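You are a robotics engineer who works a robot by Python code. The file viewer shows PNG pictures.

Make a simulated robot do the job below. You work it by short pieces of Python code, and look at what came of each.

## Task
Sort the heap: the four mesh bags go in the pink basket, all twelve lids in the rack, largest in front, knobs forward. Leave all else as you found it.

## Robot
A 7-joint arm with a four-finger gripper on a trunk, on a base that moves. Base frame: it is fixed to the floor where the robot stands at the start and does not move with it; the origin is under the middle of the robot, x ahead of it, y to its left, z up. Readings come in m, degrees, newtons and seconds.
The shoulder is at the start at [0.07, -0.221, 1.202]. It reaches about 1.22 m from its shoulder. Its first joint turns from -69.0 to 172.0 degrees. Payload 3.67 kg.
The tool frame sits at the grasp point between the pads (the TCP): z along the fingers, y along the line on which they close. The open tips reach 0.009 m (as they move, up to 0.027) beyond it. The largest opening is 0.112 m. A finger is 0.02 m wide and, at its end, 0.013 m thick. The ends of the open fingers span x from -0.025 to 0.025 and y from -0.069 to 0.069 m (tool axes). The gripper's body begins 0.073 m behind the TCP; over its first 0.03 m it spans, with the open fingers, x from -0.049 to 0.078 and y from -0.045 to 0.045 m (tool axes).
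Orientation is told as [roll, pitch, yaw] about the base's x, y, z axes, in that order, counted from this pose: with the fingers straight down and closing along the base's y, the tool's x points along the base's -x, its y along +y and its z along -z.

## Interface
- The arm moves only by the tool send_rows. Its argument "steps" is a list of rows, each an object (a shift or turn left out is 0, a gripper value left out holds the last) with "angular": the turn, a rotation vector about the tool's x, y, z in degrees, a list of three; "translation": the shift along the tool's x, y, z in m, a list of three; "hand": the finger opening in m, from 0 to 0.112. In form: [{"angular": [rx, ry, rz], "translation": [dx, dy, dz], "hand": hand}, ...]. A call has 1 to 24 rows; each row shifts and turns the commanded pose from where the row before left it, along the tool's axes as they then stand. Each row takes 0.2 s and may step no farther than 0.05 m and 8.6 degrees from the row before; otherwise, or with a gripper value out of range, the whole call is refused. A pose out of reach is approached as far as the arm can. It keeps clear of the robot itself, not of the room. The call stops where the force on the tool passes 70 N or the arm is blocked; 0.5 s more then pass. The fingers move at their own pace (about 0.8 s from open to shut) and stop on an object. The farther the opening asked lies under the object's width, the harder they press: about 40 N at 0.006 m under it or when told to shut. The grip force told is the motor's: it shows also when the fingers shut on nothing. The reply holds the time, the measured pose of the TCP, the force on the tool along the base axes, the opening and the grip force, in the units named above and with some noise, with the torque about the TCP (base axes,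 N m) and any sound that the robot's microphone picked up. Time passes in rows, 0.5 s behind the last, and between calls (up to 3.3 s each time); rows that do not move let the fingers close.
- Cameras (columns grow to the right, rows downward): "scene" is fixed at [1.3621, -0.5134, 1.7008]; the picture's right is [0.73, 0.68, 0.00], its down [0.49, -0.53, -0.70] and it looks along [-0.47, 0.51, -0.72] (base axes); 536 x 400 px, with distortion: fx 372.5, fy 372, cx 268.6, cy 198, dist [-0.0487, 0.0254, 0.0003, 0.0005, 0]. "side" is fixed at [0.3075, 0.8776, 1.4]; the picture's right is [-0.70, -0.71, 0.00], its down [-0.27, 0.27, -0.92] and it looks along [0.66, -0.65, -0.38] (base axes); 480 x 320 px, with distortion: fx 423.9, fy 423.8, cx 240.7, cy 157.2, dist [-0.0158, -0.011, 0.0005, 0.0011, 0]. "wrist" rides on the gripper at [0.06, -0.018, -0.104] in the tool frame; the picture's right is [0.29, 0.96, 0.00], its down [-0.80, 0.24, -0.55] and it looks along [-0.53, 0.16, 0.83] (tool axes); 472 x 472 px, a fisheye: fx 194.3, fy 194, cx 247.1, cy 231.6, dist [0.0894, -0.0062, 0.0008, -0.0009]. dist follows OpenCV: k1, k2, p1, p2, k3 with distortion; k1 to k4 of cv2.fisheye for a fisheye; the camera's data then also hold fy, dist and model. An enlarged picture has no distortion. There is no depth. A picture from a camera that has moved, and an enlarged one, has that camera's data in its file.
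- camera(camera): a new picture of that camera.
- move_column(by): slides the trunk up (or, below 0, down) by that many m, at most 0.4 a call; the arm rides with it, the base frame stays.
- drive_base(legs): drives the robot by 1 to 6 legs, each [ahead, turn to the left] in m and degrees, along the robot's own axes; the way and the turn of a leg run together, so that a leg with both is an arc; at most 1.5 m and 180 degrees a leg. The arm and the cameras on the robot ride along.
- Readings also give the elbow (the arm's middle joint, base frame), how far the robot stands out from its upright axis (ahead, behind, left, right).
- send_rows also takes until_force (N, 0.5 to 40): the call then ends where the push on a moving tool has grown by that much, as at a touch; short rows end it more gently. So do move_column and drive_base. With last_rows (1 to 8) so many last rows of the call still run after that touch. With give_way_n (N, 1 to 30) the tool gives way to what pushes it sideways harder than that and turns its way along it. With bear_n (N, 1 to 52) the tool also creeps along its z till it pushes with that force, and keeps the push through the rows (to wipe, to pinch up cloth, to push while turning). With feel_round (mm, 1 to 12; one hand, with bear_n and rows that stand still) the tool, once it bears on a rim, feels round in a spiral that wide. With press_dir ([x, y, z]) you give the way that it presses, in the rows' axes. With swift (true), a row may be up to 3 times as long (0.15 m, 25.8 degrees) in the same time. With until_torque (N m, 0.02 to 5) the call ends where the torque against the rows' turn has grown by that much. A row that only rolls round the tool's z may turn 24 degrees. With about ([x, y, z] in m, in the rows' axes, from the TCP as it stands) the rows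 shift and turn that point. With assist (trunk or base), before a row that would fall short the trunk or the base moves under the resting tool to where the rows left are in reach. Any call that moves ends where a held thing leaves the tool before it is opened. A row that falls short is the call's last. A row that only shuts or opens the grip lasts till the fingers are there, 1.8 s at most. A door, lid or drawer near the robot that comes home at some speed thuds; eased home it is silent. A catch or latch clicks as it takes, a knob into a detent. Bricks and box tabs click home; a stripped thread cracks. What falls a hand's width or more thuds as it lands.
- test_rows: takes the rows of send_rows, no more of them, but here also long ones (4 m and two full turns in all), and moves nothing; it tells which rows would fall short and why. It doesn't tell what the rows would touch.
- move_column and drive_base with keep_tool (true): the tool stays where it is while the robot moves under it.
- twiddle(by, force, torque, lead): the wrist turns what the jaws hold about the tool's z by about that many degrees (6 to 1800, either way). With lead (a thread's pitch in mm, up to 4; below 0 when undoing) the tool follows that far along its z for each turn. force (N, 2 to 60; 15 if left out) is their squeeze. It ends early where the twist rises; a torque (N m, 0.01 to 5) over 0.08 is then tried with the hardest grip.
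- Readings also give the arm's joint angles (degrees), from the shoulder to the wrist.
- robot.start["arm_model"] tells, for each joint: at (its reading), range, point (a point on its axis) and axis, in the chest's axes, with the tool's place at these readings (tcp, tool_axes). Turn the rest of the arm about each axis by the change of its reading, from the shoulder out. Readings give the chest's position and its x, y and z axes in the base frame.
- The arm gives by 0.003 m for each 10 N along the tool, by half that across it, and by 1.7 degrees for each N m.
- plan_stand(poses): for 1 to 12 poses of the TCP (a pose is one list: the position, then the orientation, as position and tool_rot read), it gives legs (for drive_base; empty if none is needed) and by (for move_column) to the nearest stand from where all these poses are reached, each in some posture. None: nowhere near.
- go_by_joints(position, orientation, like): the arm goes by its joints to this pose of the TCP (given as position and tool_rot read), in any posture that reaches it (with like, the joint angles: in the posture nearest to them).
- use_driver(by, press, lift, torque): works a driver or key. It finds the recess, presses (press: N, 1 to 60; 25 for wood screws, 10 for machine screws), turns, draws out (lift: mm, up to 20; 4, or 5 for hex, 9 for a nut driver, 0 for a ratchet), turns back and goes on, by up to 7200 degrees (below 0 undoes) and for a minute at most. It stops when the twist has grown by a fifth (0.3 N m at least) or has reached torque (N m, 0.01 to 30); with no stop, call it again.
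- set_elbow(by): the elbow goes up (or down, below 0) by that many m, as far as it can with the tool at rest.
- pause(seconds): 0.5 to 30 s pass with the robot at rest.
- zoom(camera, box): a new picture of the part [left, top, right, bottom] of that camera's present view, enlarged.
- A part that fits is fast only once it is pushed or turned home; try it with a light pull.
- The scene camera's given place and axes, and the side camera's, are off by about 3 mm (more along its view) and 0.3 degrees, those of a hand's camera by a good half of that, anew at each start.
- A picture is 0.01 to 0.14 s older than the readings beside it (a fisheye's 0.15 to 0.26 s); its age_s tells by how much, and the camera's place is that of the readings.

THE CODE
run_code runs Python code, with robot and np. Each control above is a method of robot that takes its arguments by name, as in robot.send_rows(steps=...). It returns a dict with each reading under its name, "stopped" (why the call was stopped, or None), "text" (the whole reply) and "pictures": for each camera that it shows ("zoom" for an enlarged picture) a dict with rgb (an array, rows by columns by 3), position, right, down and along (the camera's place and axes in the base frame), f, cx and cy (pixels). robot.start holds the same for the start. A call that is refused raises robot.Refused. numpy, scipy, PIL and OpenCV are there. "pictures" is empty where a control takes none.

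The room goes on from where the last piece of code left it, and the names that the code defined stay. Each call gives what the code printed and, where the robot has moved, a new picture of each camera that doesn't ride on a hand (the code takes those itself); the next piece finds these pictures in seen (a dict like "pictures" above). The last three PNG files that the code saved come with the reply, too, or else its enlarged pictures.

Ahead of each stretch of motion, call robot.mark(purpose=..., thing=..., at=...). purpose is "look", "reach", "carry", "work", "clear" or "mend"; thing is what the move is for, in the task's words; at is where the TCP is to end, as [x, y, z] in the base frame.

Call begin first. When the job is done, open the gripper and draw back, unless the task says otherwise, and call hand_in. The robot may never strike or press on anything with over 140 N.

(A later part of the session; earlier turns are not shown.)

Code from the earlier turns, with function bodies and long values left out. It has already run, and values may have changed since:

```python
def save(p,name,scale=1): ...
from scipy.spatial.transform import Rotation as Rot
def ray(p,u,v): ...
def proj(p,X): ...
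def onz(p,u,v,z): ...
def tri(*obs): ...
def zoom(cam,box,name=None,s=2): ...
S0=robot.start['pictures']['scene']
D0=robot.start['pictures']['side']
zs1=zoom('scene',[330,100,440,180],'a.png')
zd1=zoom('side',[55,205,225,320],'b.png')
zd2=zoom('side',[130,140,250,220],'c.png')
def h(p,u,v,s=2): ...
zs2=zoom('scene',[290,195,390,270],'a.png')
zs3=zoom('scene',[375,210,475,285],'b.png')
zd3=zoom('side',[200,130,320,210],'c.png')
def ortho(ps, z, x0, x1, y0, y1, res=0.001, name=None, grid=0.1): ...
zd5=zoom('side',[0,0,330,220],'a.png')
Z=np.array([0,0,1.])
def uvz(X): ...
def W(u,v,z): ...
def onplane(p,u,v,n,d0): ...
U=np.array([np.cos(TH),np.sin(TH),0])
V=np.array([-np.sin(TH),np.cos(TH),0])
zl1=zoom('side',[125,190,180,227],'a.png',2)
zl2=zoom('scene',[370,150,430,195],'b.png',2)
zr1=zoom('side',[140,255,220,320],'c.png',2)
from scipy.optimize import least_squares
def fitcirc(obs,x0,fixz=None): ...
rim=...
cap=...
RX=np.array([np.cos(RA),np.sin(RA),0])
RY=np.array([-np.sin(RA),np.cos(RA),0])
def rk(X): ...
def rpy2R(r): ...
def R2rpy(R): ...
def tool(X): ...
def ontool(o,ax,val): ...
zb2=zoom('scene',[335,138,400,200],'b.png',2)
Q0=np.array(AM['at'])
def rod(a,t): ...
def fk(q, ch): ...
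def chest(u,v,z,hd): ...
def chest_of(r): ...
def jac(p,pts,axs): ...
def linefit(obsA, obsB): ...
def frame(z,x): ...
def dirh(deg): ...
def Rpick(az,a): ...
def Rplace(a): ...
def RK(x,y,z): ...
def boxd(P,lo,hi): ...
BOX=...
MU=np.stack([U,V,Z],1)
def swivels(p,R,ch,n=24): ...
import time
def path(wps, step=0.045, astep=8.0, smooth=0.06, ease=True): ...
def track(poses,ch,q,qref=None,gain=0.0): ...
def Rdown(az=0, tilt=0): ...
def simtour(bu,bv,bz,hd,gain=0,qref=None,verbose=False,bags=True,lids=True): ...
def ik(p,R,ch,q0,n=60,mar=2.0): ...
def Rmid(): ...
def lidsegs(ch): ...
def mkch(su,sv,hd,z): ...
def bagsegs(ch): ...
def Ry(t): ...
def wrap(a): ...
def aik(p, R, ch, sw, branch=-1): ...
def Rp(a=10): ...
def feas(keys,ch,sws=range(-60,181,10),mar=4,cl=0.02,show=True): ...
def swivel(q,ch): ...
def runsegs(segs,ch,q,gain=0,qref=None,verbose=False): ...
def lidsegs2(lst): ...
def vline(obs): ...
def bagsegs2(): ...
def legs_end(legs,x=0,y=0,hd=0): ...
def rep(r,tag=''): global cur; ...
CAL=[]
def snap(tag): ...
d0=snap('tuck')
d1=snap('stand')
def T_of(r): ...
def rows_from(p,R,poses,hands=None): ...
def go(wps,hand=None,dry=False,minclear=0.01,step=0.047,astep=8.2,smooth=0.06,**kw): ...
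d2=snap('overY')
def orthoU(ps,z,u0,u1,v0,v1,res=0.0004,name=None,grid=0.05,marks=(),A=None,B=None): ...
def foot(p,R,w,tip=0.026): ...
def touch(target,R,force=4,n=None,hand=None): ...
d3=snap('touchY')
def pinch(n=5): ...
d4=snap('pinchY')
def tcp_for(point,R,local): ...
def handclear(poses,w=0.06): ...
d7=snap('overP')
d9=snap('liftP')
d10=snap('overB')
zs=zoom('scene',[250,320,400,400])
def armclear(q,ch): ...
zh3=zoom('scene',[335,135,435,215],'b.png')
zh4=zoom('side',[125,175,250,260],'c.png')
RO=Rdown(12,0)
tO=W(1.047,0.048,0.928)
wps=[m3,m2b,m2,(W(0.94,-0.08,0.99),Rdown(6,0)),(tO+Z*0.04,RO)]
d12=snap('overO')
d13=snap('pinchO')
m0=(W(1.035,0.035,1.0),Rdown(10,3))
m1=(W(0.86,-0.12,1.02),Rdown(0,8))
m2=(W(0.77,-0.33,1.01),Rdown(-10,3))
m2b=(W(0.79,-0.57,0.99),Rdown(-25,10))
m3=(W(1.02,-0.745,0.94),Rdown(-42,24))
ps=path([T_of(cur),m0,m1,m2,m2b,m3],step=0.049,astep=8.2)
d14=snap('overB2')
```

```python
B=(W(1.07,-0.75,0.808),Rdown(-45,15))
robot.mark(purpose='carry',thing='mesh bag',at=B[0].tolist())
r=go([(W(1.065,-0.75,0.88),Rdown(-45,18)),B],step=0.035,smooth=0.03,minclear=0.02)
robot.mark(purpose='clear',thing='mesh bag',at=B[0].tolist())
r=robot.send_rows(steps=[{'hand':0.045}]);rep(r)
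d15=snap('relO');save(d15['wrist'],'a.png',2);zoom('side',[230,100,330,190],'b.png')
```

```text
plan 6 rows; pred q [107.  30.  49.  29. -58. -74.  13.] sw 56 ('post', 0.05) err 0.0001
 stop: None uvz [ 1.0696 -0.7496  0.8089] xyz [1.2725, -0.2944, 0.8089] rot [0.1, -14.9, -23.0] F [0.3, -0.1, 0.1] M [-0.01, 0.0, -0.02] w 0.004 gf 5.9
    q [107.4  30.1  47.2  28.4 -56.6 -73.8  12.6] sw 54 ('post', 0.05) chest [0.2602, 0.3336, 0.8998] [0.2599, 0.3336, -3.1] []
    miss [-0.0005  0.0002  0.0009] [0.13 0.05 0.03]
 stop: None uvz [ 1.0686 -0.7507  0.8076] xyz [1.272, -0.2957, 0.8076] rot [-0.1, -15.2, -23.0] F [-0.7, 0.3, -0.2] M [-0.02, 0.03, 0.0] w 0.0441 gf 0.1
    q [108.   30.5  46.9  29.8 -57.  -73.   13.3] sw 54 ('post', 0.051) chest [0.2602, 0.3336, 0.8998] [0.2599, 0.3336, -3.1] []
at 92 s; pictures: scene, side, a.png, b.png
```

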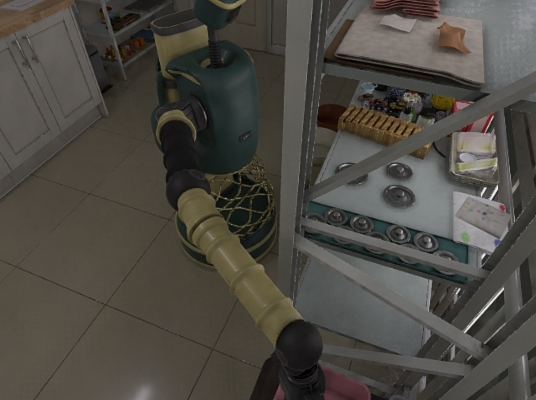

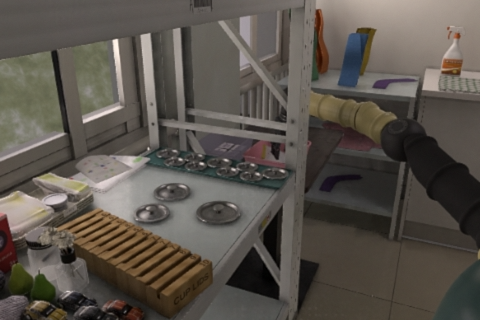

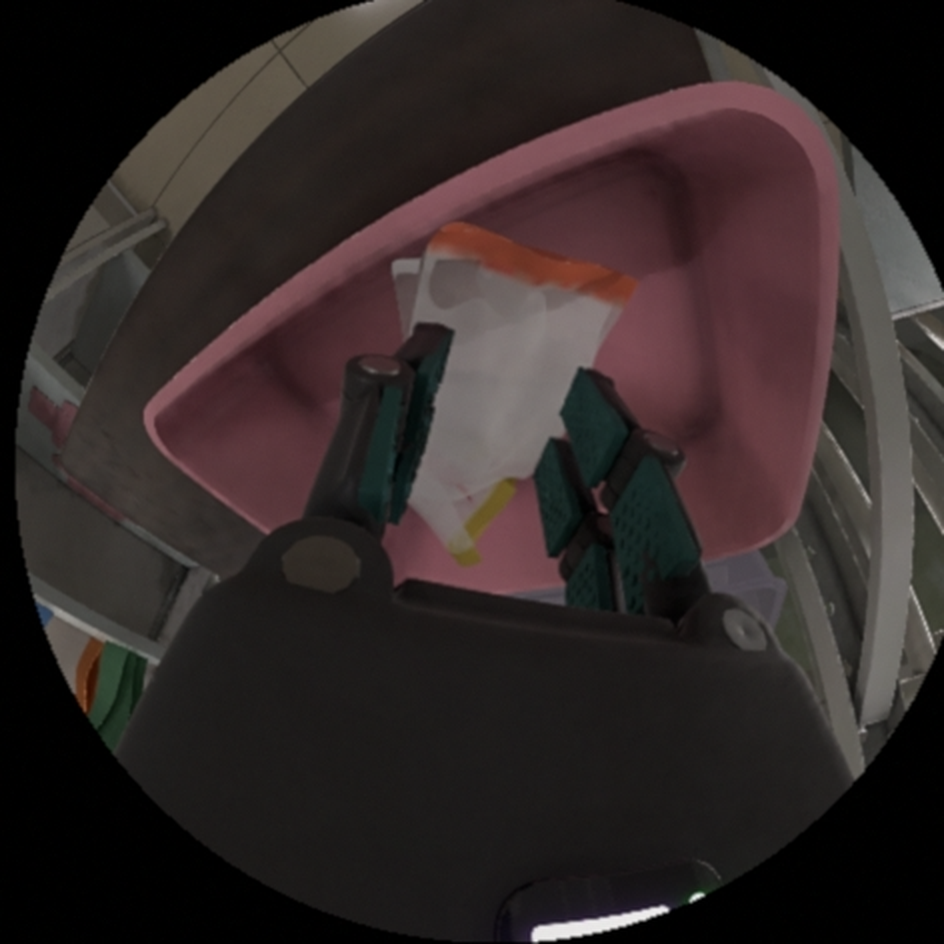

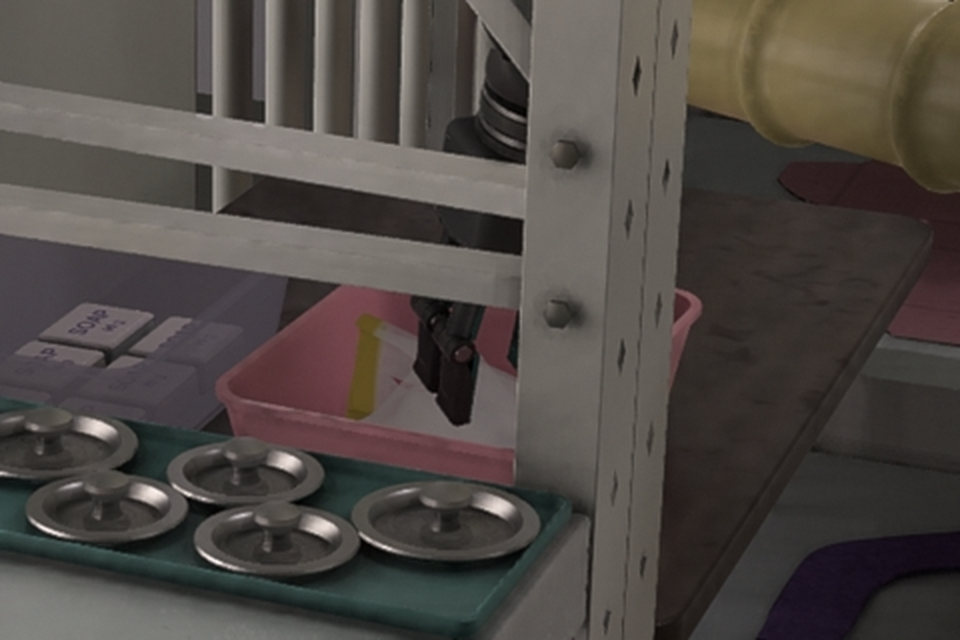

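```python
def camR(p): return np.stack([p['right'],p['down'],p['along']],1)
for d in (d2,d7,d12):
    p,R=T_of(d['r']);print(R.T@(d['wrist']['position']-p),(R.T@camR(d['wrist'])).round(3).tolist())
def kind(p):
    if np.linalg.norm(p['position']-S0['position'])<1e-3: return 'scene'
    if np.linalg.norm(p['position']-D0['position'])<1e-3: return 'side'
    return 'wrist'
def corr(p,c,dp=None):
    # c: 6-vector in the camera's own axes
    Rc=camR(p);q=dict(p);pos=p['position']+Rc@c[3:];Rn=Rc@Rot.from_rotvec(c[:3]).as_matrix()
    if dp is not None:
        p0,e=dp;Re=Rot.from_rotvec(e[:3]).as_matrix();pos=p0+e[3:]+Re@(pos-p0);Rn=Re@Rn
    q['position']=pos;q['right'],q['down'],q['along']=Rn[:,0],Rn[:,1],Rn[:,2];return q
HO=[];WO={}
def addscr(d,key,sy,pts):
    for (sx,lv),q in zip([(1,0),(-1,0),(1,1),(-1,1)],pts):
        if q: HO.append((d,h(d[key],*q),('s',sx,sy,lv)))
def addcap(d,key,sx,sy,q): HO.append((d,h(d[key],*q),('c',sx,sy,0)))
addscr(d0,'sz',-1,[(282,337),(388,359),(324,445),(429,468)]);addcap(d0,'sz',-1,-1,(480,473))
addscr(d1,'sz',-1,[(398,193),(549,227),(403,340),(551,374)]);addscr(d2,'sz',-1,[(704,187),(846,219),(656,297),(793,328)]);addscr(d3,'sz',-1,[(611,144),(818,191),(545,298),(743,346)])
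addscr(d1,'dz',1,[(474,187),(366,175),(463,299),(357,286)]);addscr(d2,'dz',1,[(374,97),(302,81),(382,192),(310,178)]);addcap(d2,'dz',1,1,(415,203));addcap(d2,'dz',1,-1,(487,168))
addscr(d3,'dz',1,[None,None,(331,109),(207,87)]);addcap(d3,'dz',1,1,(388,133));addcap(d3,'dz',1,-1,(510,59))
addscr(d7,'dz',1,[(375,202),(299,169),(354,290),(279,258)]);addscr(d12,'dz',1,[(495,227),(407,220),(499,321),(413,314)]);addscr(d13,'dz',1,[(481,176),(364,166),(489,297),(373,286)])
addcap(d2,'wrist',1,-1,(320,563));addcap(d2,'wrist',1,1,(742,629))
d10['sz']=zs;addcap(d10,'sz',-1,-1,(287,564));addcap(d10,'sz',-1,1,(497,453))
def F(p,u,v): return (None,h(p,u,v))
def Wo(d,key,u,v): return (d,h(d[key],u,v))
WO={'L8':[F(zl1,456,311),F(zl2,533,326),Wo(d2,'wz2',518,608)],'L10':[F(zh4,713,239),Wo(d12,'wrist',254,178),Wo(d13,'wrist',192,164)],'L9':[F(zh3,681,573),F(zh4,362,91)],
'C':[F(zs3,260,220),F(zd2,526,177),Wo(d2,'wz1',453,472)],'D':[F(zs3,552,308),F(zd2,356,143),Wo(d2,'wz1',505,755)],'H':[F(zd2,517,111),Wo(d2,'wz1',265,565)],'I':[F(zd2,305,79),Wo(d2,'wz1',397,855)],
'A':[F(zs2,497,200),F(zd3,412,338),Wo(d9,'wrist',180,152)],'B':[F(zs2,768,276),F(zd3,219,301),Wo(d9,'wrist',197,272)],
'n10':[F(zs1,120,175),F(zd1,836,320),Wo(d12,'wz',718,540)],'n9':[F(zs1,184,194),F(zd1,775,291),Wo(d12,'wz',626,607)],'n8':[F(zs1,248,213),F(zd1,718,262),Wo(d12,'wz',547,662)],
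'n6a':[F(zs1,510,298),F(zd1,508,159)],'n6d':[F(zs1,716,369),F(zd1,367,92),Wo(d2,'wz2',918,700)],'n6e':[F(zd1,324,72),Wo(d2,'wz2',819,760)],'n6f':[F(zd1,281,52),Wo(d2,'wz2',736,809)],
'o1':[F(zb2,338,60),Wo(d12,'wz',349,574),Wo(d7,'wrist',913,243)],'o2':[F(zb2,349,289),F(zd1,858,129),Wo(d12,'wz',132,508),Wo(d7,'wrist',740,177)],
'rear':[F(zl2,941,168),Wo(d2,'wz2',529,797)],'dot':[F(zh3,442,368),F(zh4,342,361),Wo(d2,'wz2',654,437)],'dot2':[F(zh3,684,761),Wo(d4,'wrist',431,199)]}
def solveBA(verbose=True):
    global CC,PTS,HP
    snaps=[]
    for d in [o[0] for o in HO]+[o[0] for v in WO.values() for o in v]:
        if d is not None and not any(d is s for s in snaps): snaps.append(d)
    si=lambda d:[i for i,s in enumerate(snaps) if s is d][0]
    names=list(WO);X0=np.array([tri(*[o[1] for o in WO[k]])[0] for k in names]);ns=len(snaps);Ts=[T_of(d['r']) for d in snaps]
    ki={'scene':0,'side':1,'wrist':2}
    def unpack(x): return x[:18].reshape(3,6),x[18:25],x[25:25+6*ns].reshape(ns,6),x[25+6*ns:].reshape(-1,3)
    def rr(cam,o,X,sig):
        dist=np.linalg.norm(X-cam['position']);return (proj(cam,X)[0]-o[1:])/cam['f']*dist/sig
    def res(x):
        C,hp,E,X=unpack(x);out=[]
        for d,o,(t,sx,sy,lv) in HO:
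            i=si(d);p,R=Ts[i];loc=np.array([sx*hp[0],sy*hp[1],hp[2+lv]]) if t=='s' else np.array([sx*hp[4],sy*hp[5],hp[6]])
            Xw=p+E[i,3:]+Rot.from_rotvec(E[i,:3]).as_matrix()@R@loc;k=kind(o[0])
            out.append(rr(corr(o[0],C[ki[k]],(p,E[i]) if k=='wrist' else None),o,Xw,0.0003))
        for j,n in enumerate(names):
            for d,o in WO[n]:
                k=kind(o[0]);out.append(rr(corr(o[0],C[ki[k]],(Ts[si(d)][0],E[si(d)]) if k=='wrist' else None),o,X[j],0.0005))
        out.append((C/np.array([[.005]*3+[.003,.003,.005]]*2+[[.003]*3+[.0017]*3])).ravel());out.append((E/np.array([.0026]*3+[.0006]*3)).ravel())
        return np.concatenate(out)
    x0=np.r_[np.zeros(18),[0.02,0.036,-0.13,-0.085,0.027,0.028,-0.079],np.zeros(6*ns),X0.ravel()]
    s=least_squares(res,x0,x_scale=0.001,loss='soft_l1',f_scale=2.0)
    C,HP,E,X=unpack(s.x);CC={k:C[i] for k,i in ki.items()};PTS=dict(zip(names,X))
    if verbose:
        for k in CC:print(k,np.degrees(CC[k][:3]).round(2),(CC[k][3:]*1000).round(1))
        print('hand',HP,'rms',np.sqrt((s.fun**2).mean()),'max',np.abs(s.fun).max())
        for k in PTS:print(k,PTS[k],'uvz',uvz(PTS[k]),'rk',rk(PTS[k]))
    return s
t=time.time();s=solveBA();print(time.time()-t)
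def C_(p): return corr(p,CC[kind(p)])
def hc(p,u,v,s=2): return h(C_(p),u,v,s)
print('band',uvz(tri(hc(zoom('side',[230,100,330,190]),370,322),hc(d15['wrist'],467,558))[0]))
```

```text
[ 0.0599 -0.0193 -0.1044] [[0.289, -0.797, -0.53], [0.957, 0.24, 0.161], [-0.002, -0.554, 0.832]]
[ 0.0603 -0.0187 -0.1035] [[0.289, -0.796, -0.531], [0.957, 0.242, 0.159], [0.002, -0.555, 0.832]]
[ 0.0588 -0.0179 -0.1045] [[0.29, -0.796, -0.531], [0.957, 0.241, 0.161], [-0.0, -0.555, 0.832]]
scene [-0.01 -0.   -0.06] [2.5 4.3 1.4]
side [0.19 0.11 0.06] [-0.7  0.8  2.8]
wrist [0.15 0.03 0.01] [-0.  -0.1 -2.3]
hand [ 0.019   0.0405 -0.1309 -0.0887  0.0267  0.0284 -0.0794] rms 3.711764329199123 max 46.56012737728848
L8 [1.0681 0.4184 0.9188] uvz [ 1.1471 -0.0121  0.9188] rk [1.1219 0.2393 0.9188]
L10 [0.9607 0.3065 0.9203] uvz [ 1.0055 -0.0757  0.9203] rk [0.9977 0.1463 0.9203]
L9 [1.1225 0.3203 0.9192] uvz [ 1.1608 -0.1235  0.9192] rk [1.1596 0.1337 0.9192]
C [1.1955 0.182  0.9259] uvz [ 1.1766 -0.2791  0.9259] rk [ 1.2092 -0.0147  0.9259]
D [1.2635 0.2068 0.926 ] uvz [ 1.2489 -0.2816  0.926 ] rk [ 1.2803 -0.0012  0.926 ]
H [1.2497 0.1433 0.9244] uvz [ 1.2124 -0.3353  0.9244] rk [ 1.2564 -0.0616  0.9244]
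I [1.3313 0.1818 0.9255] uvz [ 1.3025 -0.3301  0.9255] rk [ 1.3432 -0.0369  0.9255]
A [1.036  0.1178 0.925 ] uvz [ 1.0047 -0.2789  0.925 ] rk [ 1.0414 -0.0521  0.925 ]
B [1.1024 0.1454 0.9241] uvz [ 1.0766 -0.2782  0.9241] rk [ 1.1114 -0.0357  0.9241]
n10 [0.7891 0.4928 0.9498] uvz [0.9163 0.1613 0.9498] rk [0.8587 0.358  0.9498]
n9 [0.8138 0.4975 0.9506] uvz [0.9409 0.1564 0.9506] rk [0.8838 0.3587 0.9506]
n8 [0.8387 0.5015 0.9514] uvz [0.9655 0.1508 0.9514] rk [0.909  0.3586 0.9514]
n6a [0.9372 0.5177 0.9533] uvz [1.0629 0.1289 0.9533] rk [1.0088 0.3585 0.9533]
n6d [1.0111 0.5292 0.9532] uvz [1.1357 0.1119 0.9532] rk [1.0837 0.3579 0.9532]
n6e [1.0359 0.5335 0.9534] uvz [1.1603 0.1066 0.9534] rk [1.1088 0.3581 0.9534]
n6f [1.0604 0.5377 0.9534] uvz [1.1846 0.1013 0.9534] rk [1.1337 0.3583 0.9534]
o1 [0.8706 0.4458 0.9029] uvz [0.9742 0.0872 0.9029] rk [0.9315 0.2984 0.9029]
o2 [0.9275 0.3675 0.9037] uvz [ 0.9976 -0.0067  0.9037] rk [0.9748 0.212  0.9037]
rear [1.0971 0.5251 0.909 ] uvz [1.214  0.0759 0.909 ] rk [1.1679 0.3399 0.909 ]
dot [1.008  0.4124 0.9013] uvz [1.0891 0.0048 0.9013] rk [1.0616 0.2432 0.9013]
dot2 [1.1564 0.27   0.9013] uvz [ 1.1733 -0.1829  0.9013] rk [1.1849 0.0785 0.9013]
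12.346593618392944
band [ 1.1654 -0.8238  0.7878]
at 92 s; pictures: 129_zoom.png
```

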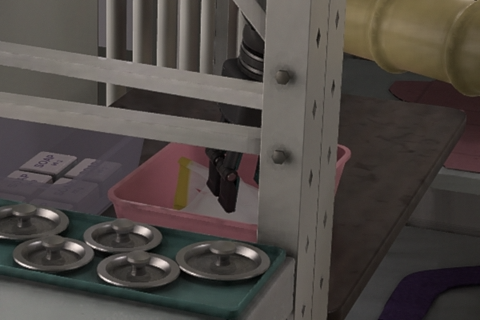

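```python
ms=[(T_of(d['r'])[1].T@(d['wrist']['position']-T_of(d['r'])[0]),T_of(d['r'])[1].T@camR(d['wrist'])) for d in CAL]
MP=np.mean([m[0] for m in ms],0);MR=Rot.from_matrix([m[1] for m in ms]).mean().as_matrix();print(MP,np.std([m[0] for m in ms],0),np.degrees(np.std([Rot.from_matrix(MR.T@m[1]).as_rotvec() for m in ms],0)))
def handpose(d):
    # mean of the reading and of the pose that the picture's data imply
    p,R=T_of(d['r']);Rw=Rot.from_matrix(camR(d['wrist'])).as_matrix()@MR.T;pw_=d['wrist']['position']-Rw@MP
    return (p+pw_)/2,Rot.from_matrix([R,Rw]).mean().as_matrix()
def wcam(pic,p,R,c=None):
    q=dict(pic);q['position']=p+R@MP;Rn=R@MR;q['right'],q['down'],q['along']=Rn[:,0],Rn[:,1],Rn[:,2]
    return corr(q,CC['wrist'] if c is None else c)
def solveBA(verbose=True):
    global CC,PTS,HP
    snaps=[]
    for d in [o[0] for o in HO]+[o[0] for v in WO.values() for o in v]:
        if d is not None and not any(d is s for s in snaps): snaps.append(d)
    idx={id(s):i for i,s in enumerate(snaps)}
    names=list(WO);X0=np.array([tri(*[o[1] for o in WO[k]])[0] for k in names]);ns=len(snaps);Ts=[handpose(d) for d in snaps]
    ki={'scene':0,'side':1,'wrist':2};labels=[]
    def cd(o): return camR(o[0]).T@ray(*o)[1]
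    OB=[(d,kind(o[0]),cd(o),f,0.0003) for d,o,f in HO]+[(d,kind(o[0]),cd(o),j,0.0005) for j,n in enumerate(names) for d,o in WO[n]]
    base={'scene':(S0['position'],Rot.from_matrix(camR(S0)).as_matrix()),'side':(D0['position'],Rot.from_matrix(camR(D0)).as_matrix())}
    def unpack(x): return x[:18].reshape(3,6),x[18:26],x[26:26+6*ns].reshape(ns,6),x[26+6*ns:].reshape(-1,3)
    def res(x):
        C,hp,E,X=unpack(x);out=[];RC=Rot.from_rotvec(C[:,:3]).as_matrix();RE=Rot.from_rotvec(E[:,:3]).as_matrix()
        for d,k,dc,f,sig in OB:
            if d is not None: i=idx[id(d)];p=Ts[i][0]+E[i,3:];R=RE[i]@Ts[i][1]
            cp,cR=(p+R@MP,R@MR) if k=='wrist' else base[k]
            cp=cp+cR@C[ki[k],3:];cR=cR@RC[ki[k]]
            if isinstance(f,tuple):
                t,sx,sy,lv=f;Xw=p+R@(np.array([sx*hp[0],sy*hp[1],hp[2+lv]]) if t=='s' else np.array([hp[4] if sx>0 else -hp[7],sy*hp[5],hp[6]]))
            else: Xw=X[f]
            v=cR.T@(Xw-cp);out.append((v-dc*(v@dc))/sig)
        out.append((C/np.array([[.005]*3+[.003,.003,.005]]*2+[[.003]*3+[.0017]*3])).ravel());out.append((E/np.array([.002]*3+[.0005]*3)).ravel());out.append([(hp[4]-hp[7])/0.0002])
        return np.concatenate(out)
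    x0=np.r_[np.zeros(18),[0.019,0.04,-0.13,-0.088,0.027,0.028,-0.079,0.027],np.zeros(6*ns),X0.ravel()]
    s=least_squares(res,x0,x_scale=0.001,loss='cauchy',f_scale=3.0,max_nfev=40)
    C,HP,E,X=unpack(s.x);CC={k:C[i] for k,i in ki.items()};PTS=dict(zip(names,X))
    if verbose:
        for k in CC:print(k,np.degrees(CC[k][:3]).round(2),(CC[k][3:]*1000).round(1))
        print('hand',HP)
        for i,(d,k,dc,f,sig) in enumerate(OB):
            e=np.linalg.norm(s.fun[3*i:3*i+3])*sig
            if e>0.001: print('  outlier',d and d['tag'],k,f if isinstance(f,tuple) else names[f],round(e,4))
        for k in PTS:print(k,PTS[k],'uvz',uvz(PTS[k]),'rk',rk(PTS[k]))
    return s
s=solveBA()
```

```text
[ 0.0599 -0.0185 -0.1039] [0.0007 0.0006 0.0009] [0.0501 0.0759 0.0891]
scene [-0.09  0.01 -0.09] [2.3 3.4 1.2]
side [0.15 0.07 0.05] [-0.2  0.6  2.7]
wrist [0.04 0.08 0.06] [-0.6 -0.2 -2. ]
hand [ 0.019   0.0407 -0.1305 -0.0883  0.0265  0.0284 -0.0789  0.0264]
  outlier overY side ('s', -1, 1, 0) 0.0023
  outlier overY side ('s', 1, 1, 1) 0.0011
  outlier overP side ('s', 1, 1, 1) 0.0018
  outlier overP side ('s', -1, 1, 1) 0.0026
  outlier None side B 0.0015
  outlier liftP wrist B 0.0011
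  outlier None scene dot 0.0284
L8 [1.0682 0.4187 0.9182] uvz [ 1.1473 -0.0119  0.9182] rk [1.1221 0.2396 0.9182]
L10 [0.961  0.3063 0.9196] uvz [ 1.0058 -0.076   0.9196] rk [0.998  0.1461 0.9196]
L9 [1.1229 0.3205 0.9185] uvz [ 1.1611 -0.1235  0.9185] rk [1.16   0.1338 0.9185]
C [1.1959 0.1824 0.925 ] uvz [ 1.1772 -0.2788  0.925 ] rk [ 1.2096 -0.0143  0.925 ]
D [1.2639 0.2072 0.9252] uvz [ 1.2495 -0.2814  0.9252] rk [ 1.2808 -0.0009  0.9252]
H [1.2504 0.1433 0.9236] uvz [ 1.213  -0.3356  0.9236] rk [ 1.257  -0.0618  0.9236]
I [1.3324 0.1817 0.9243] uvz [ 1.3035 -0.3307  0.9243] rk [ 1.3442 -0.0372  0.9243]
A [1.0363 0.118  0.9242] uvz [ 1.005  -0.2788  0.9242] rk [ 1.0417 -0.0519  0.9242]
B [1.1028 0.1454 0.9234] uvz [ 1.077  -0.2783  0.9234] rk [ 1.1118 -0.0357  0.9234]
n10 [0.7895 0.4923 0.9489] uvz [0.9165 0.1607 0.9489] rk [0.859  0.3575 0.9489]
n9 [0.8143 0.4971 0.9497] uvz [0.9412 0.1559 0.9497] rk [0.8842 0.3582 0.9497]
n8 [0.839  0.5012 0.9506] uvz [0.9657 0.1504 0.9506] rk [0.9093 0.3582 0.9506]
n6a [0.9376 0.5175 0.9525] uvz [1.0632 0.1286 0.9525] rk [1.0092 0.3583 0.9525]
n6d [1.0116 0.5294 0.9526] uvz [1.1363 0.1119 0.9526] rk [1.0842 0.3581 0.9526]
n6e [1.0362 0.5335 0.9526] uvz [1.1606 0.1065 0.9526] rk [1.1091 0.3581 0.9526]
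n6f [1.0607 0.5378 0.9527] uvz [1.1849 0.1013 0.9527] rk [1.134  0.3583 0.9527]
o1 [0.8713 0.4452 0.9028] uvz [0.9747 0.0864 0.9028] rk [0.9321 0.2978 0.9028]
o2 [0.928  0.3672 0.9028] uvz [ 0.998  -0.0072  0.9028] rk [0.9753 0.2115 0.9028]
rear [1.0977 0.5246 0.9084] uvz [1.2143 0.0752 0.9084] rk [1.1683 0.3393 0.9084]
dot [1.0084 0.4126 0.901 ] uvz [1.0896 0.0048 0.901 ] rk [1.0621 0.2433 0.901 ]
dot2 [1.157  0.2698 0.9008] uvz [ 1.1739 -0.1832  0.9008] rk [1.1855 0.0783 0.9008]
at 92 s; pictures: none, as the robot has not moved
```

```python
WO['dot']=WO['dot'][1:]
za=zoom('side',[228,158,268,185],'a.png');zb=zoom('scene',[322,204,378,238],'b.png')
zr2=zoom('side',[55,205,135,258],'c.png')
print('front R bottom',rk(tri(hc(zs1,72,288),hc(zd1,884,428))[0]),'front top R',rk(tri(hc(zs1,88,188),hc(zd1,880,312))[0]),'front top L',rk(tri(hc(zs1,216,52),hc(zr1,358,408))[0]))
for q in [(358,408),(350,400),(292,371),(284,374),(287,437),(257,421),(248,343),(241,336),(184,304),(177,308),(178,318),(146,301),(139,279),(133,271),(80,240),(73,245),(41,228),(378,630)]:
    print(q,rk(onplane(*hc(zr1,*q),RY,0.4538)))
```

```text
front R bottom [0.8516 0.3452 0.9027] front top R [0.8519 0.3448 0.9476] front top L [0.8514 0.4554 0.9475]
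(358, 408) [0.8517 0.4538 0.9458]
(350, 400) [0.8534 0.4538 0.9466]
(292, 371) [0.8666 0.4538 0.9458]
(284, 374) [0.8686 0.4538 0.9442]
(287, 437) [0.8693 0.4538 0.931 ]
(257, 421) [0.8763 0.4538 0.9308]
(248, 343) [0.8767 0.4538 0.9465]
(241, 336) [0.8783 0.4538 0.9471]
(184, 304) [0.8917 0.4538 0.9471]
(177, 308) [0.8936 0.4538 0.9454]
(178, 318) [0.8936 0.4538 0.9434]
(146, 301) [0.9014 0.4538 0.9431]
(139, 279) [0.9026 0.4538 0.9471]
(133, 271) [0.9039 0.4538 0.9481]
(80, 240) [0.9169 0.4538 0.9484]
(73, 245) [0.9189 0.4538 0.9464]
(41, 228) [0.9269 0.4538 0.9462]
(378, 630) [0.8513 0.4538 0.9006]
at 92 s; pictures: a.png, b.png, c.png
```

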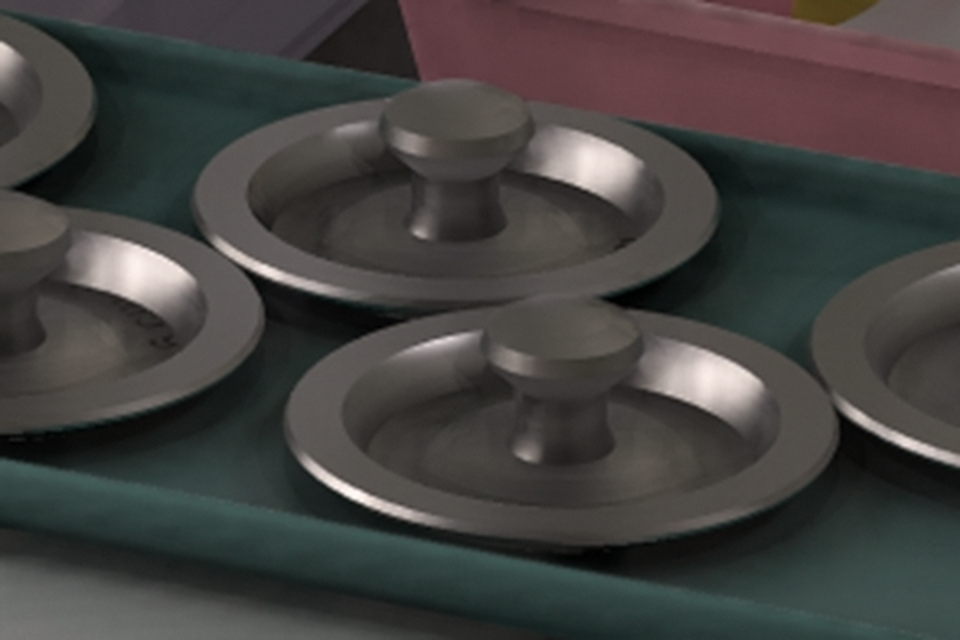

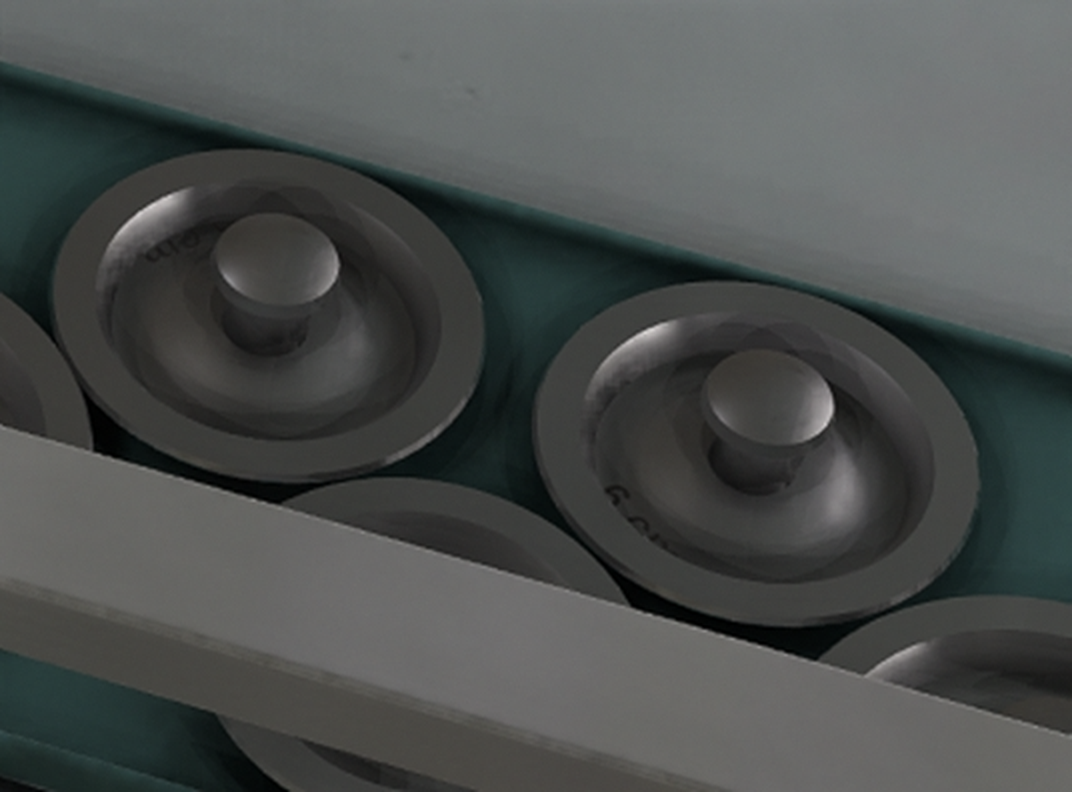

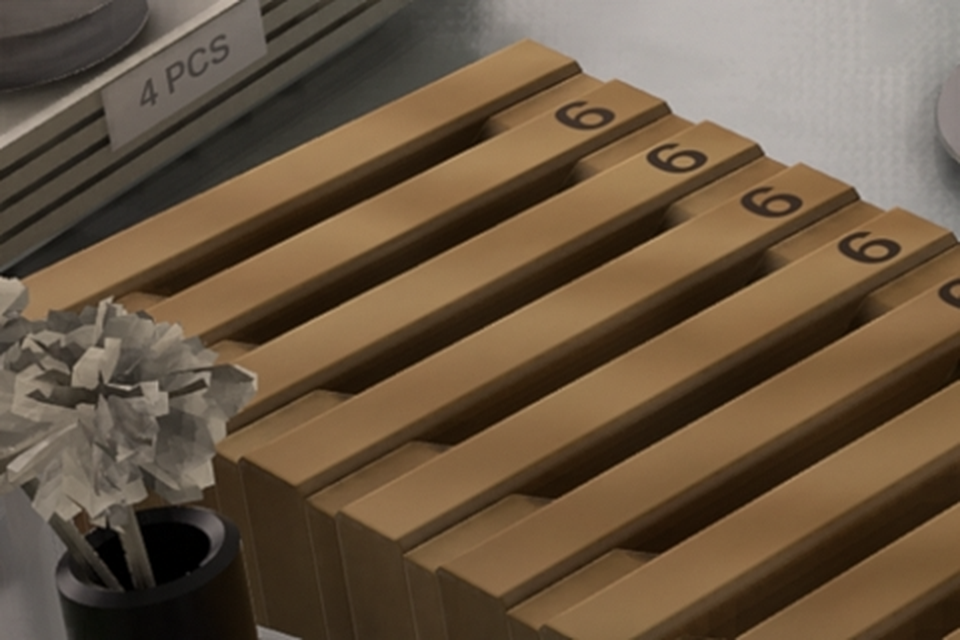

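```python
rimA=[hc(za,*q) for q in [(286,422),(838,425),(560,538),(400,511),(720,513),(400,327),(740,331)]]+[hc(zb,*q) for q in [(53,300),(484,328),(250,150),(290,478),(130,182),(400,195),(130,428),(430,428)]]
print('rim A',fitcirc(rimA,[1.036,0.118,0.03,0.913]))
capA=[hc(za,*q) for q in [(483,336),(642,336),(562,364),(562,297)]]+[hc(zb,*q) for q in [(217,254),(339,266),(272,213),(283,306)]]
x,e=fitcirc(capA,[1.036,0.118,0.009,0.924]);print('cap A',x,e,uvz([x[0],x[1],x[3]]))
dv=(D0['position']-np.array([x[0],x[1],0]));dv[2]=0;dv/=np.linalg.norm(dv)
for nm,rr_,q in [('cap edge top',x[2],(562,364)),('cap edge bottom',x[2],(562,377)),('under cap',0.0062,(562,396)),('stem base',0.0058,(562,464)),('rim bottom',0.031,(562,546))]:
    print(nm,onplane(*hc(za,*q),dv,dv@np.array([x[0],x[1],0])+rr_)[2])
rimB=[hc(zb,*q) for q in [(535,428),(977,478),(730,282),(790,622),(610,315),(900,340),(620,570),(930,570)]]
print('rim B',fitcirc(rimB,[1.10,0.145,0.03,0.913],0.9135))
print('8: rim',fitcirc([(C_(o[0]),o[1],o[2]) for o in rim],[1.06,0.42,0.04,0.91]),'cap',fitcirc([(C_(o[0]),o[1],o[2]) for o in cap],[1.06,0.42,0.01,0.92]))
for q in [(350,394),(447,446),(557,498),(657,553),(485,121),(572,165),(668,209),(764,252),(862,298)]:print(q,rk(onz(*hc(zr2,*q),0.950)))
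for q in [(528,40),(576,61),(615,79),(664,101),(706,120),(758,143),(800,163),(853,186),(895,208),(243,458),(298,487),(340,512),(398,541),(441,568),(502,600)]:print('fin corner',q,rk(onz(*hc(zr2,*q),0.9526)))
print('tray lip',linefit([hc(zs2,240,62),hc(zs2,1060,287)],[hc(za,0,460),hc(za,900,630)]))
print('bar',linefit([hc(zs2,135,232),hc(zs2,1060,497)],[hc(zd5,475,351),hc(zd5,828,402)]))
for k,o in {'E':hc(zd3,602,314),'F':hc(za,457,112),'G':hc(zd3,154,231),'H':hc(zd2,517,111),'I':hc(zd2,305,79)}.items(): print(k,uvz(onz(*o,0.924)))
```

```text
rim A (array([1.0362, 0.118 , 0.0316, 0.9135]), np.float64(0.0009691354714066874))
cap A [1.0362 0.1183 0.0091 0.9246] 0.00046686296446961373 [ 1.005  -0.2785  0.9246]
cap edge top 0.9244612150226211
cap edge bottom 0.9228377331586823
under cap 0.9191271116453565
stem base 0.9103822461246316
rim bottom 0.9120206903467123
rim B (array([1.1034, 0.1445, 0.0316, 0.913 ]), np.float64(0.0009713742945511861))
8: rim (array([1.0679, 0.4198, 0.0414, 0.9077]), np.float64(0.001464522274748907)) cap (array([1.0678, 0.419 , 0.0111, 0.9186]), np.float64(0.0005311900074154909))
(350, 394) [1.0946 0.434  0.95  ]
(447, 446) [1.0695 0.434  0.95  ]
(557, 498) [1.0435 0.4327 0.95  ]
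(657, 553) [1.019  0.4329 0.95  ]
(485, 121) [1.1504 0.3674 0.95  ]
(572, 165) [1.1254 0.368  0.95  ]
(668, 209) [1.0999 0.3675 0.95  ]
(764, 252) [1.0755 0.3669 0.95  ]
(862, 298) [1.0508 0.3668 0.95  ]
fin corner (528, 40) [1.1645 0.3475 0.9526]
fin corner (576, 61) [1.1511 0.3472 0.9526]
fin corner (615, 79) [1.1401 0.3472 0.9526]
fin corner (664, 101) [1.1266 0.3471 0.9526]
fin corner (706, 120) [1.1152 0.347  0.9526]
fin corner (758, 143) [1.1015 0.3468 0.9526]
fin corner (800, 163) [1.0901 0.347  0.9526]
fin corner (853, 186) [1.0767 0.3467 0.9526]
fin corner (895, 208) [1.0652 0.3472 0.9526]
fin corner (243, 458) [1.0888 0.4569 0.9526]
fin corner (298, 487) [1.075  0.4566 0.9526]
fin corner (340, 512) [1.0639 0.4569 0.9526]
fin corner (398, 541) [1.0501 0.4563 0.9526]
fin corner (441, 568) [1.0389 0.4568 0.9526]
fin corner (502, 600) [1.0246 0.4564 0.9526]
tray lip [-0.244   0.9126]
bar [-0.3863  0.9968]
E [ 0.952  -0.3227  0.924 ]
F [ 1.041  -0.3339  0.924 ]
G [ 1.1269 -0.3288  0.924 ]
H [ 1.2124 -0.3347  0.924 ]
I [ 1.3038 -0.3314  0.924 ]
at 92 s; pictures: none, as the robot has not moved
```

```python
BOX['post']=([0.902,-0.492,0],[0.945,-0.361,2.2]);BOX['side']=([0.905,-0.485,0.0],[1.42,-0.378,2.2])
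CAPL=np.array([-0.017,0,0.022])
LIDS={'A':(1.005,-0.2786),'B':(1.077,-0.2788),'C':(1.177,-0.2788),'D':(1.2495,-0.2814),'F':(1.041,-0.3335),'H':(1.2127,-0.335),'I':(1.3036,-0.331),'G':(1.127,-0.3288),'E':(0.952,-0.323)}
LP={k:W(*v,0.9237) for k,v in LIDS.items()};LP.update({'L8':W(1.147,-0.0118,0.9175),'L9':W(1.161,-0.1235,0.9175),'L10':W(1.006,-0.076,0.9178)})
def slotx(k): return 0.8713+0.025*(k-1)
def seat(k,dz=0): return RK(slotx(k)-0.0137,0.401,0.9635+dz)
def pickpose(n,az=90,a=9,dz=0):
    R=Rpick(az,a);return (tcp_for(LP[n]+Z*dz,R,CAPL),R)
def placepose(k,a=9,dz=0,dx=0):
    R=Rplace(a);return (tcp_for(seat(k,dz)+RX*dx,R,CAPL),R)
k3={n:pickpose(n) for n in 'ADFHIE'};k3['Eup']=pickpose('E',dz=0.05);k3['L8']=pickpose('L8',a=4);k3['L10']=pickpose('L10',a=4)
k3.update({'s12':placepose(12,dz=0.005),'s12u':placepose(12,dz=0.04),'s7':placepose(7,dz=0.005),'s4':placepose(4,dz=0.005),'s3':placepose(3,4),'s1':placepose(1,4),'s1u':placepose(1,4,0.06)})
ch0=chest_of(cur)
for fwd in (0,0.06):
    ch=(ch0[0]+ch0[1][:,0]*fwd,ch0[1]);print(fwd,uvz(fk(Q0,ch)[2][1]));print('       -60   0     60    120   180');feas(k3,ch,cl=0.012)
```

```text
0 [ 0.3359 -0.0179  0.8998]
       -60   0     60    120   180
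     A 2222............666666666
     D 2222.............66666333
     F 2222.......ppppp666666666
     H 222..............66666333
     I xxxxxxxxxxxxxxxxxxxxxxxxx
     E 2222...........p666666666
   Eup 2222............666666666
    L8 222222..........666666666
   L10 22222...........666666666
   s12 2222222........5555555222
  s12u 222222..........555555222
    s7 1111111........555555.222
    s4 1111111........655556.222
    s3 1111111.......655556..222
    s1 1111111......666556662222
   s1u 11111111.....666656662222
0.06 [ 0.3902 -0.0433  0.8998]
       -60   0     60    120   180
     A 2222...........p666666666
     D 2222..........pp666666633
     F 2222.......ppppp666666666
     H 2222.......ppppp666666633
     I 222..............66666333
     E 2222..........pp666666666
   Eup 2222.11.......pp666666666
    L8 222222..........666666666
   L10 222211..........666666666
   s12 2222222........5555555222
  s12u 222222..........555555222
    s7 1111111........555555.222
    s4 1111111......666655662222
    s3 1111111.....6666566662222
    s1 11111111...66666666662222
   s1u 11111111....6666666662222
at 92 s; pictures: none, as the robot has not moved
```

```python
def jpath(qa,qb,ch,n=8): return [fk(qa+(qb-qa)*t,ch)[:2] for t in np.linspace(0,1,n+1)]
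def transfer(A,B,ch,swa=30,swb=30,n=8):
    qa=aik(*A,ch,swa,-1);qb=aik(*B,ch,swb,+1);w=jpath(qa,qb,ch,n);w[0]=A;w[-1]=B;return w
def lidclear(poses,r=0.032):
    th=np.linspace(0,2*np.pi,16);out=9
    Rl=Rpick(90,9);ring=np.stack([Rl.T@(r*(np.cos(t)*U+np.sin(t)*V)-Z*0.014) for t in th])+CAPL
    for w in poses:
        P=w[0]+ring@w[1].T;out=min(out,boxd(np.stack([P@RX,P@RY,P[:,2]],1),[0.851,0.345,0.9],[1.17,0.457,0.953]).min())
    return round(float(out),3)
ch=chest_of(cur)
for n,k in [('A',12),('D',9),('F',8),('E',4)]:
    a=pickpose(n,dz=0.05);b=placepose(k,dz=0.05,dx=-0.003)
    for swa,swb in [(30,30),(30,45)]:
        w=transfer(a,b,ch,swa,swb);wps=[pickpose(n)]+w+[placepose(k,dz=0.03)]
        ps=path(wps,step=0.047,astep=8.2,smooth=0.04);q=aik(*pickpose(n),ch,swa);tr=track(ps,ch,q)
        Qs=np.array([t[0] for t in tr]);print(n,k,swa,swb,len(ps),'err',round(max(t[1] for t in tr),3),min((armclear(t[0],ch) for t in tr),key=lambda c:c[1]),'end',Qs[-1].round(0),'sw',[round(swivel(q,ch)) for q in Qs[::2]],'dq',np.abs(np.diff(Qs,axis=0)).max().round(),handclear(ps,0.02),lidclear(ps[:-3]))
        if n=='A' and swb==30:
            for p_,t in zip(ps,tr):print('   ',uvz(p_[0]).round(3),(MU.T@p_[1][:,2]).round(2),t[0].round(0))
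```

```text
A 12 30 30 20 err 0.0 ('rack', 0.042) end [161. -21.  39. 104.  49.  41. 148.] sw [30, 33, 36, 37, 36, 31, 22, 11, -2, -5] dq 13.0 {'board': 0.034, 'post': 0.076, 'trays': 0.069, 'rack': 0.024} 0.021
    [ 1.005 -0.258  0.968] [ 0.   -0.16 -0.99] [149.  16.  30.  91. -39. -72.  99.]
    [ 1.023 -0.228  0.99 ] [ 0.07 -0.09 -0.99] [149.  16.  33.  89. -36. -70. 100.]
    [ 1.046 -0.189  0.986] [ 0.16 -0.01 -0.99] [148.  16.  36.  90. -34. -65. 103.]
    [ 1.069 -0.149  0.984] [ 0.24  0.07 -0.97] [147.  16.  38.  91. -32. -58. 105.]
    [ 1.09  -0.109  0.986] [ 0.33  0.15 -0.93] [146.  16.  41.  91. -31. -52. 108.]
    [ 1.11  -0.068  0.989] [ 0.41  0.23 -0.88] [145.  15.  43.  92. -29. -45. 111.]
    [ 1.129 -0.029  0.996] [ 0.49  0.3  -0.82] [144.  15.  45.  93. -27. -38. 115.]
    [1.145 0.008 1.005] [ 0.57  0.36 -0.74] [144.  14.  46.  94. -25. -30. 119.]
    [1.16  0.041 1.015] [ 0.64  0.4  -0.66] [144.  12.  47.  95. -24. -22. 123.]
    [1.173 0.07  1.025] [ 0.7   0.42 -0.58] [144.  10.  47.  95. -21. -14. 128.]
    [1.184 0.095 1.035] [ 0.76  0.42 -0.49] [145.   7.  46.  96. -19.  -5. 133.]
    [1.193 0.114 1.044] [ 0.82  0.4  -0.41] [147.   4.  44.  97. -15.   3. 138.]
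    [1.2   0.131 1.051] [ 0.87  0.36 -0.34] [149.   0.  43.  98. -10.  10. 142.]
    [1.203 0.141 1.055] [ 0.91  0.3  -0.27] [152.  -4.  40.  99.  -3.  17. 147.]
    [1.205 0.149 1.058] [ 0.95  0.23 -0.22] [154.  -8.  39. 100.   5.  22. 150.]
    [1.203 0.152 1.056] [ 0.97  0.14 -0.19] [157. -13.  37. 101.  13.  27. 154.]
    [1.197 0.153 1.052] [ 0.99  0.04 -0.16] [160. -17.  35. 102.  23.  29. 156.]
    [1.187 0.152 1.045] [ 0.98 -0.08 -0.15] [163. -21.  35. 102.  35.  32. 155.]
    [1.175 0.149 1.031] [ 0.97 -0.19 -0.16] [162. -21.  38. 103.  48.  38. 148.]
    [1.174 0.147 1.014] [ 0.96 -0.22 -0.16] [161. -21.  39. 104.  49.  41. 148.]
A 12 30 45 21 err 0.0 ('rack', 0.042) end [160. -21.  39. 104.  49.  41. 147.] sw [30, 34, 37, 39, 40, 37, 31, 22, 12, 2, -3] dq 11.0 {'board': 0.033, 'post': 0.076, 'trays': 0.06, 'rack': 0.023} 0.012
D 9 30 30 21 err 0.0 ('rack', 0.045) end [167. -20.  43. 113.  51.  44. 151.] sw [30, 34, 39, 42, 44, 41, 33, 20, 7, -6, -5] dq 11.0 {'board': 0.033, 'side': 0.08, 'trays': 0.0, 'back': 0.037, 'rack': 0.024} 0.051
D 9 30 45 21 err 0.0 ('rack', 0.045) end [162. -14.  47. 113.  51.  50. 144.] sw [30, 35, 40, 44, 47, 46, 39, 28, 18, 8, 4] dq 10.0 {'board': 0.022, 'side': 0.08, 'trays': 0.0, 'back': 0.022, 'rack': 0.024} 0.047
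F 8 30 30 21 err 0.0 ('post', 0.035) end [167. -17.  46. 116.  52.  47. 148.] sw [30, 33, 36, 38, 38, 34, 27, 17, 6, -3, -2] dq 12.0 {'board': 0.033, 'post': 0.059, 'side': 0.028, 'rack': 0.024} 0.026
F 8 30 45 21 err 0.0 ('post', 0.035) end [165. -15.  48. 116.  52.  50. 146.] sw [30, 34, 37, 40, 41, 38, 32, 24, 15, 5, 1] dq 11.0 {'board': 0.031, 'post': 0.059, 'side': 0.028, 'trays': 0.064, 'rack': 0.019} 0.011
E 4 30 30 21 err 0.0 ('post', 0.039) end [167.  -9.  57. 126.  56.  59. 144.] sw [30, 33, 35, 36, 35, 31, 24, 14, 4, 6, 6] dq 13.0 {'board': 0.034, 'post': 0.021, 'side': 0.038, 'clutter': 0.078, 'rack': 0.027} 0.025
E 4 30 45 21 err 0.0 ('post', 0.039) end [167.  -9.  57. 126.  56.  59. 144.] sw [30, 33, 36, 38, 38, 35, 29, 21, 12, 5, 6] dq 12.0 {'board': 0.032, 'post': 0.021, 'side': 0.038, 'clutter': 0.078, 'rack': 0.017} 0.008
at 92 s; pictures: none, as the robot has not moved
```

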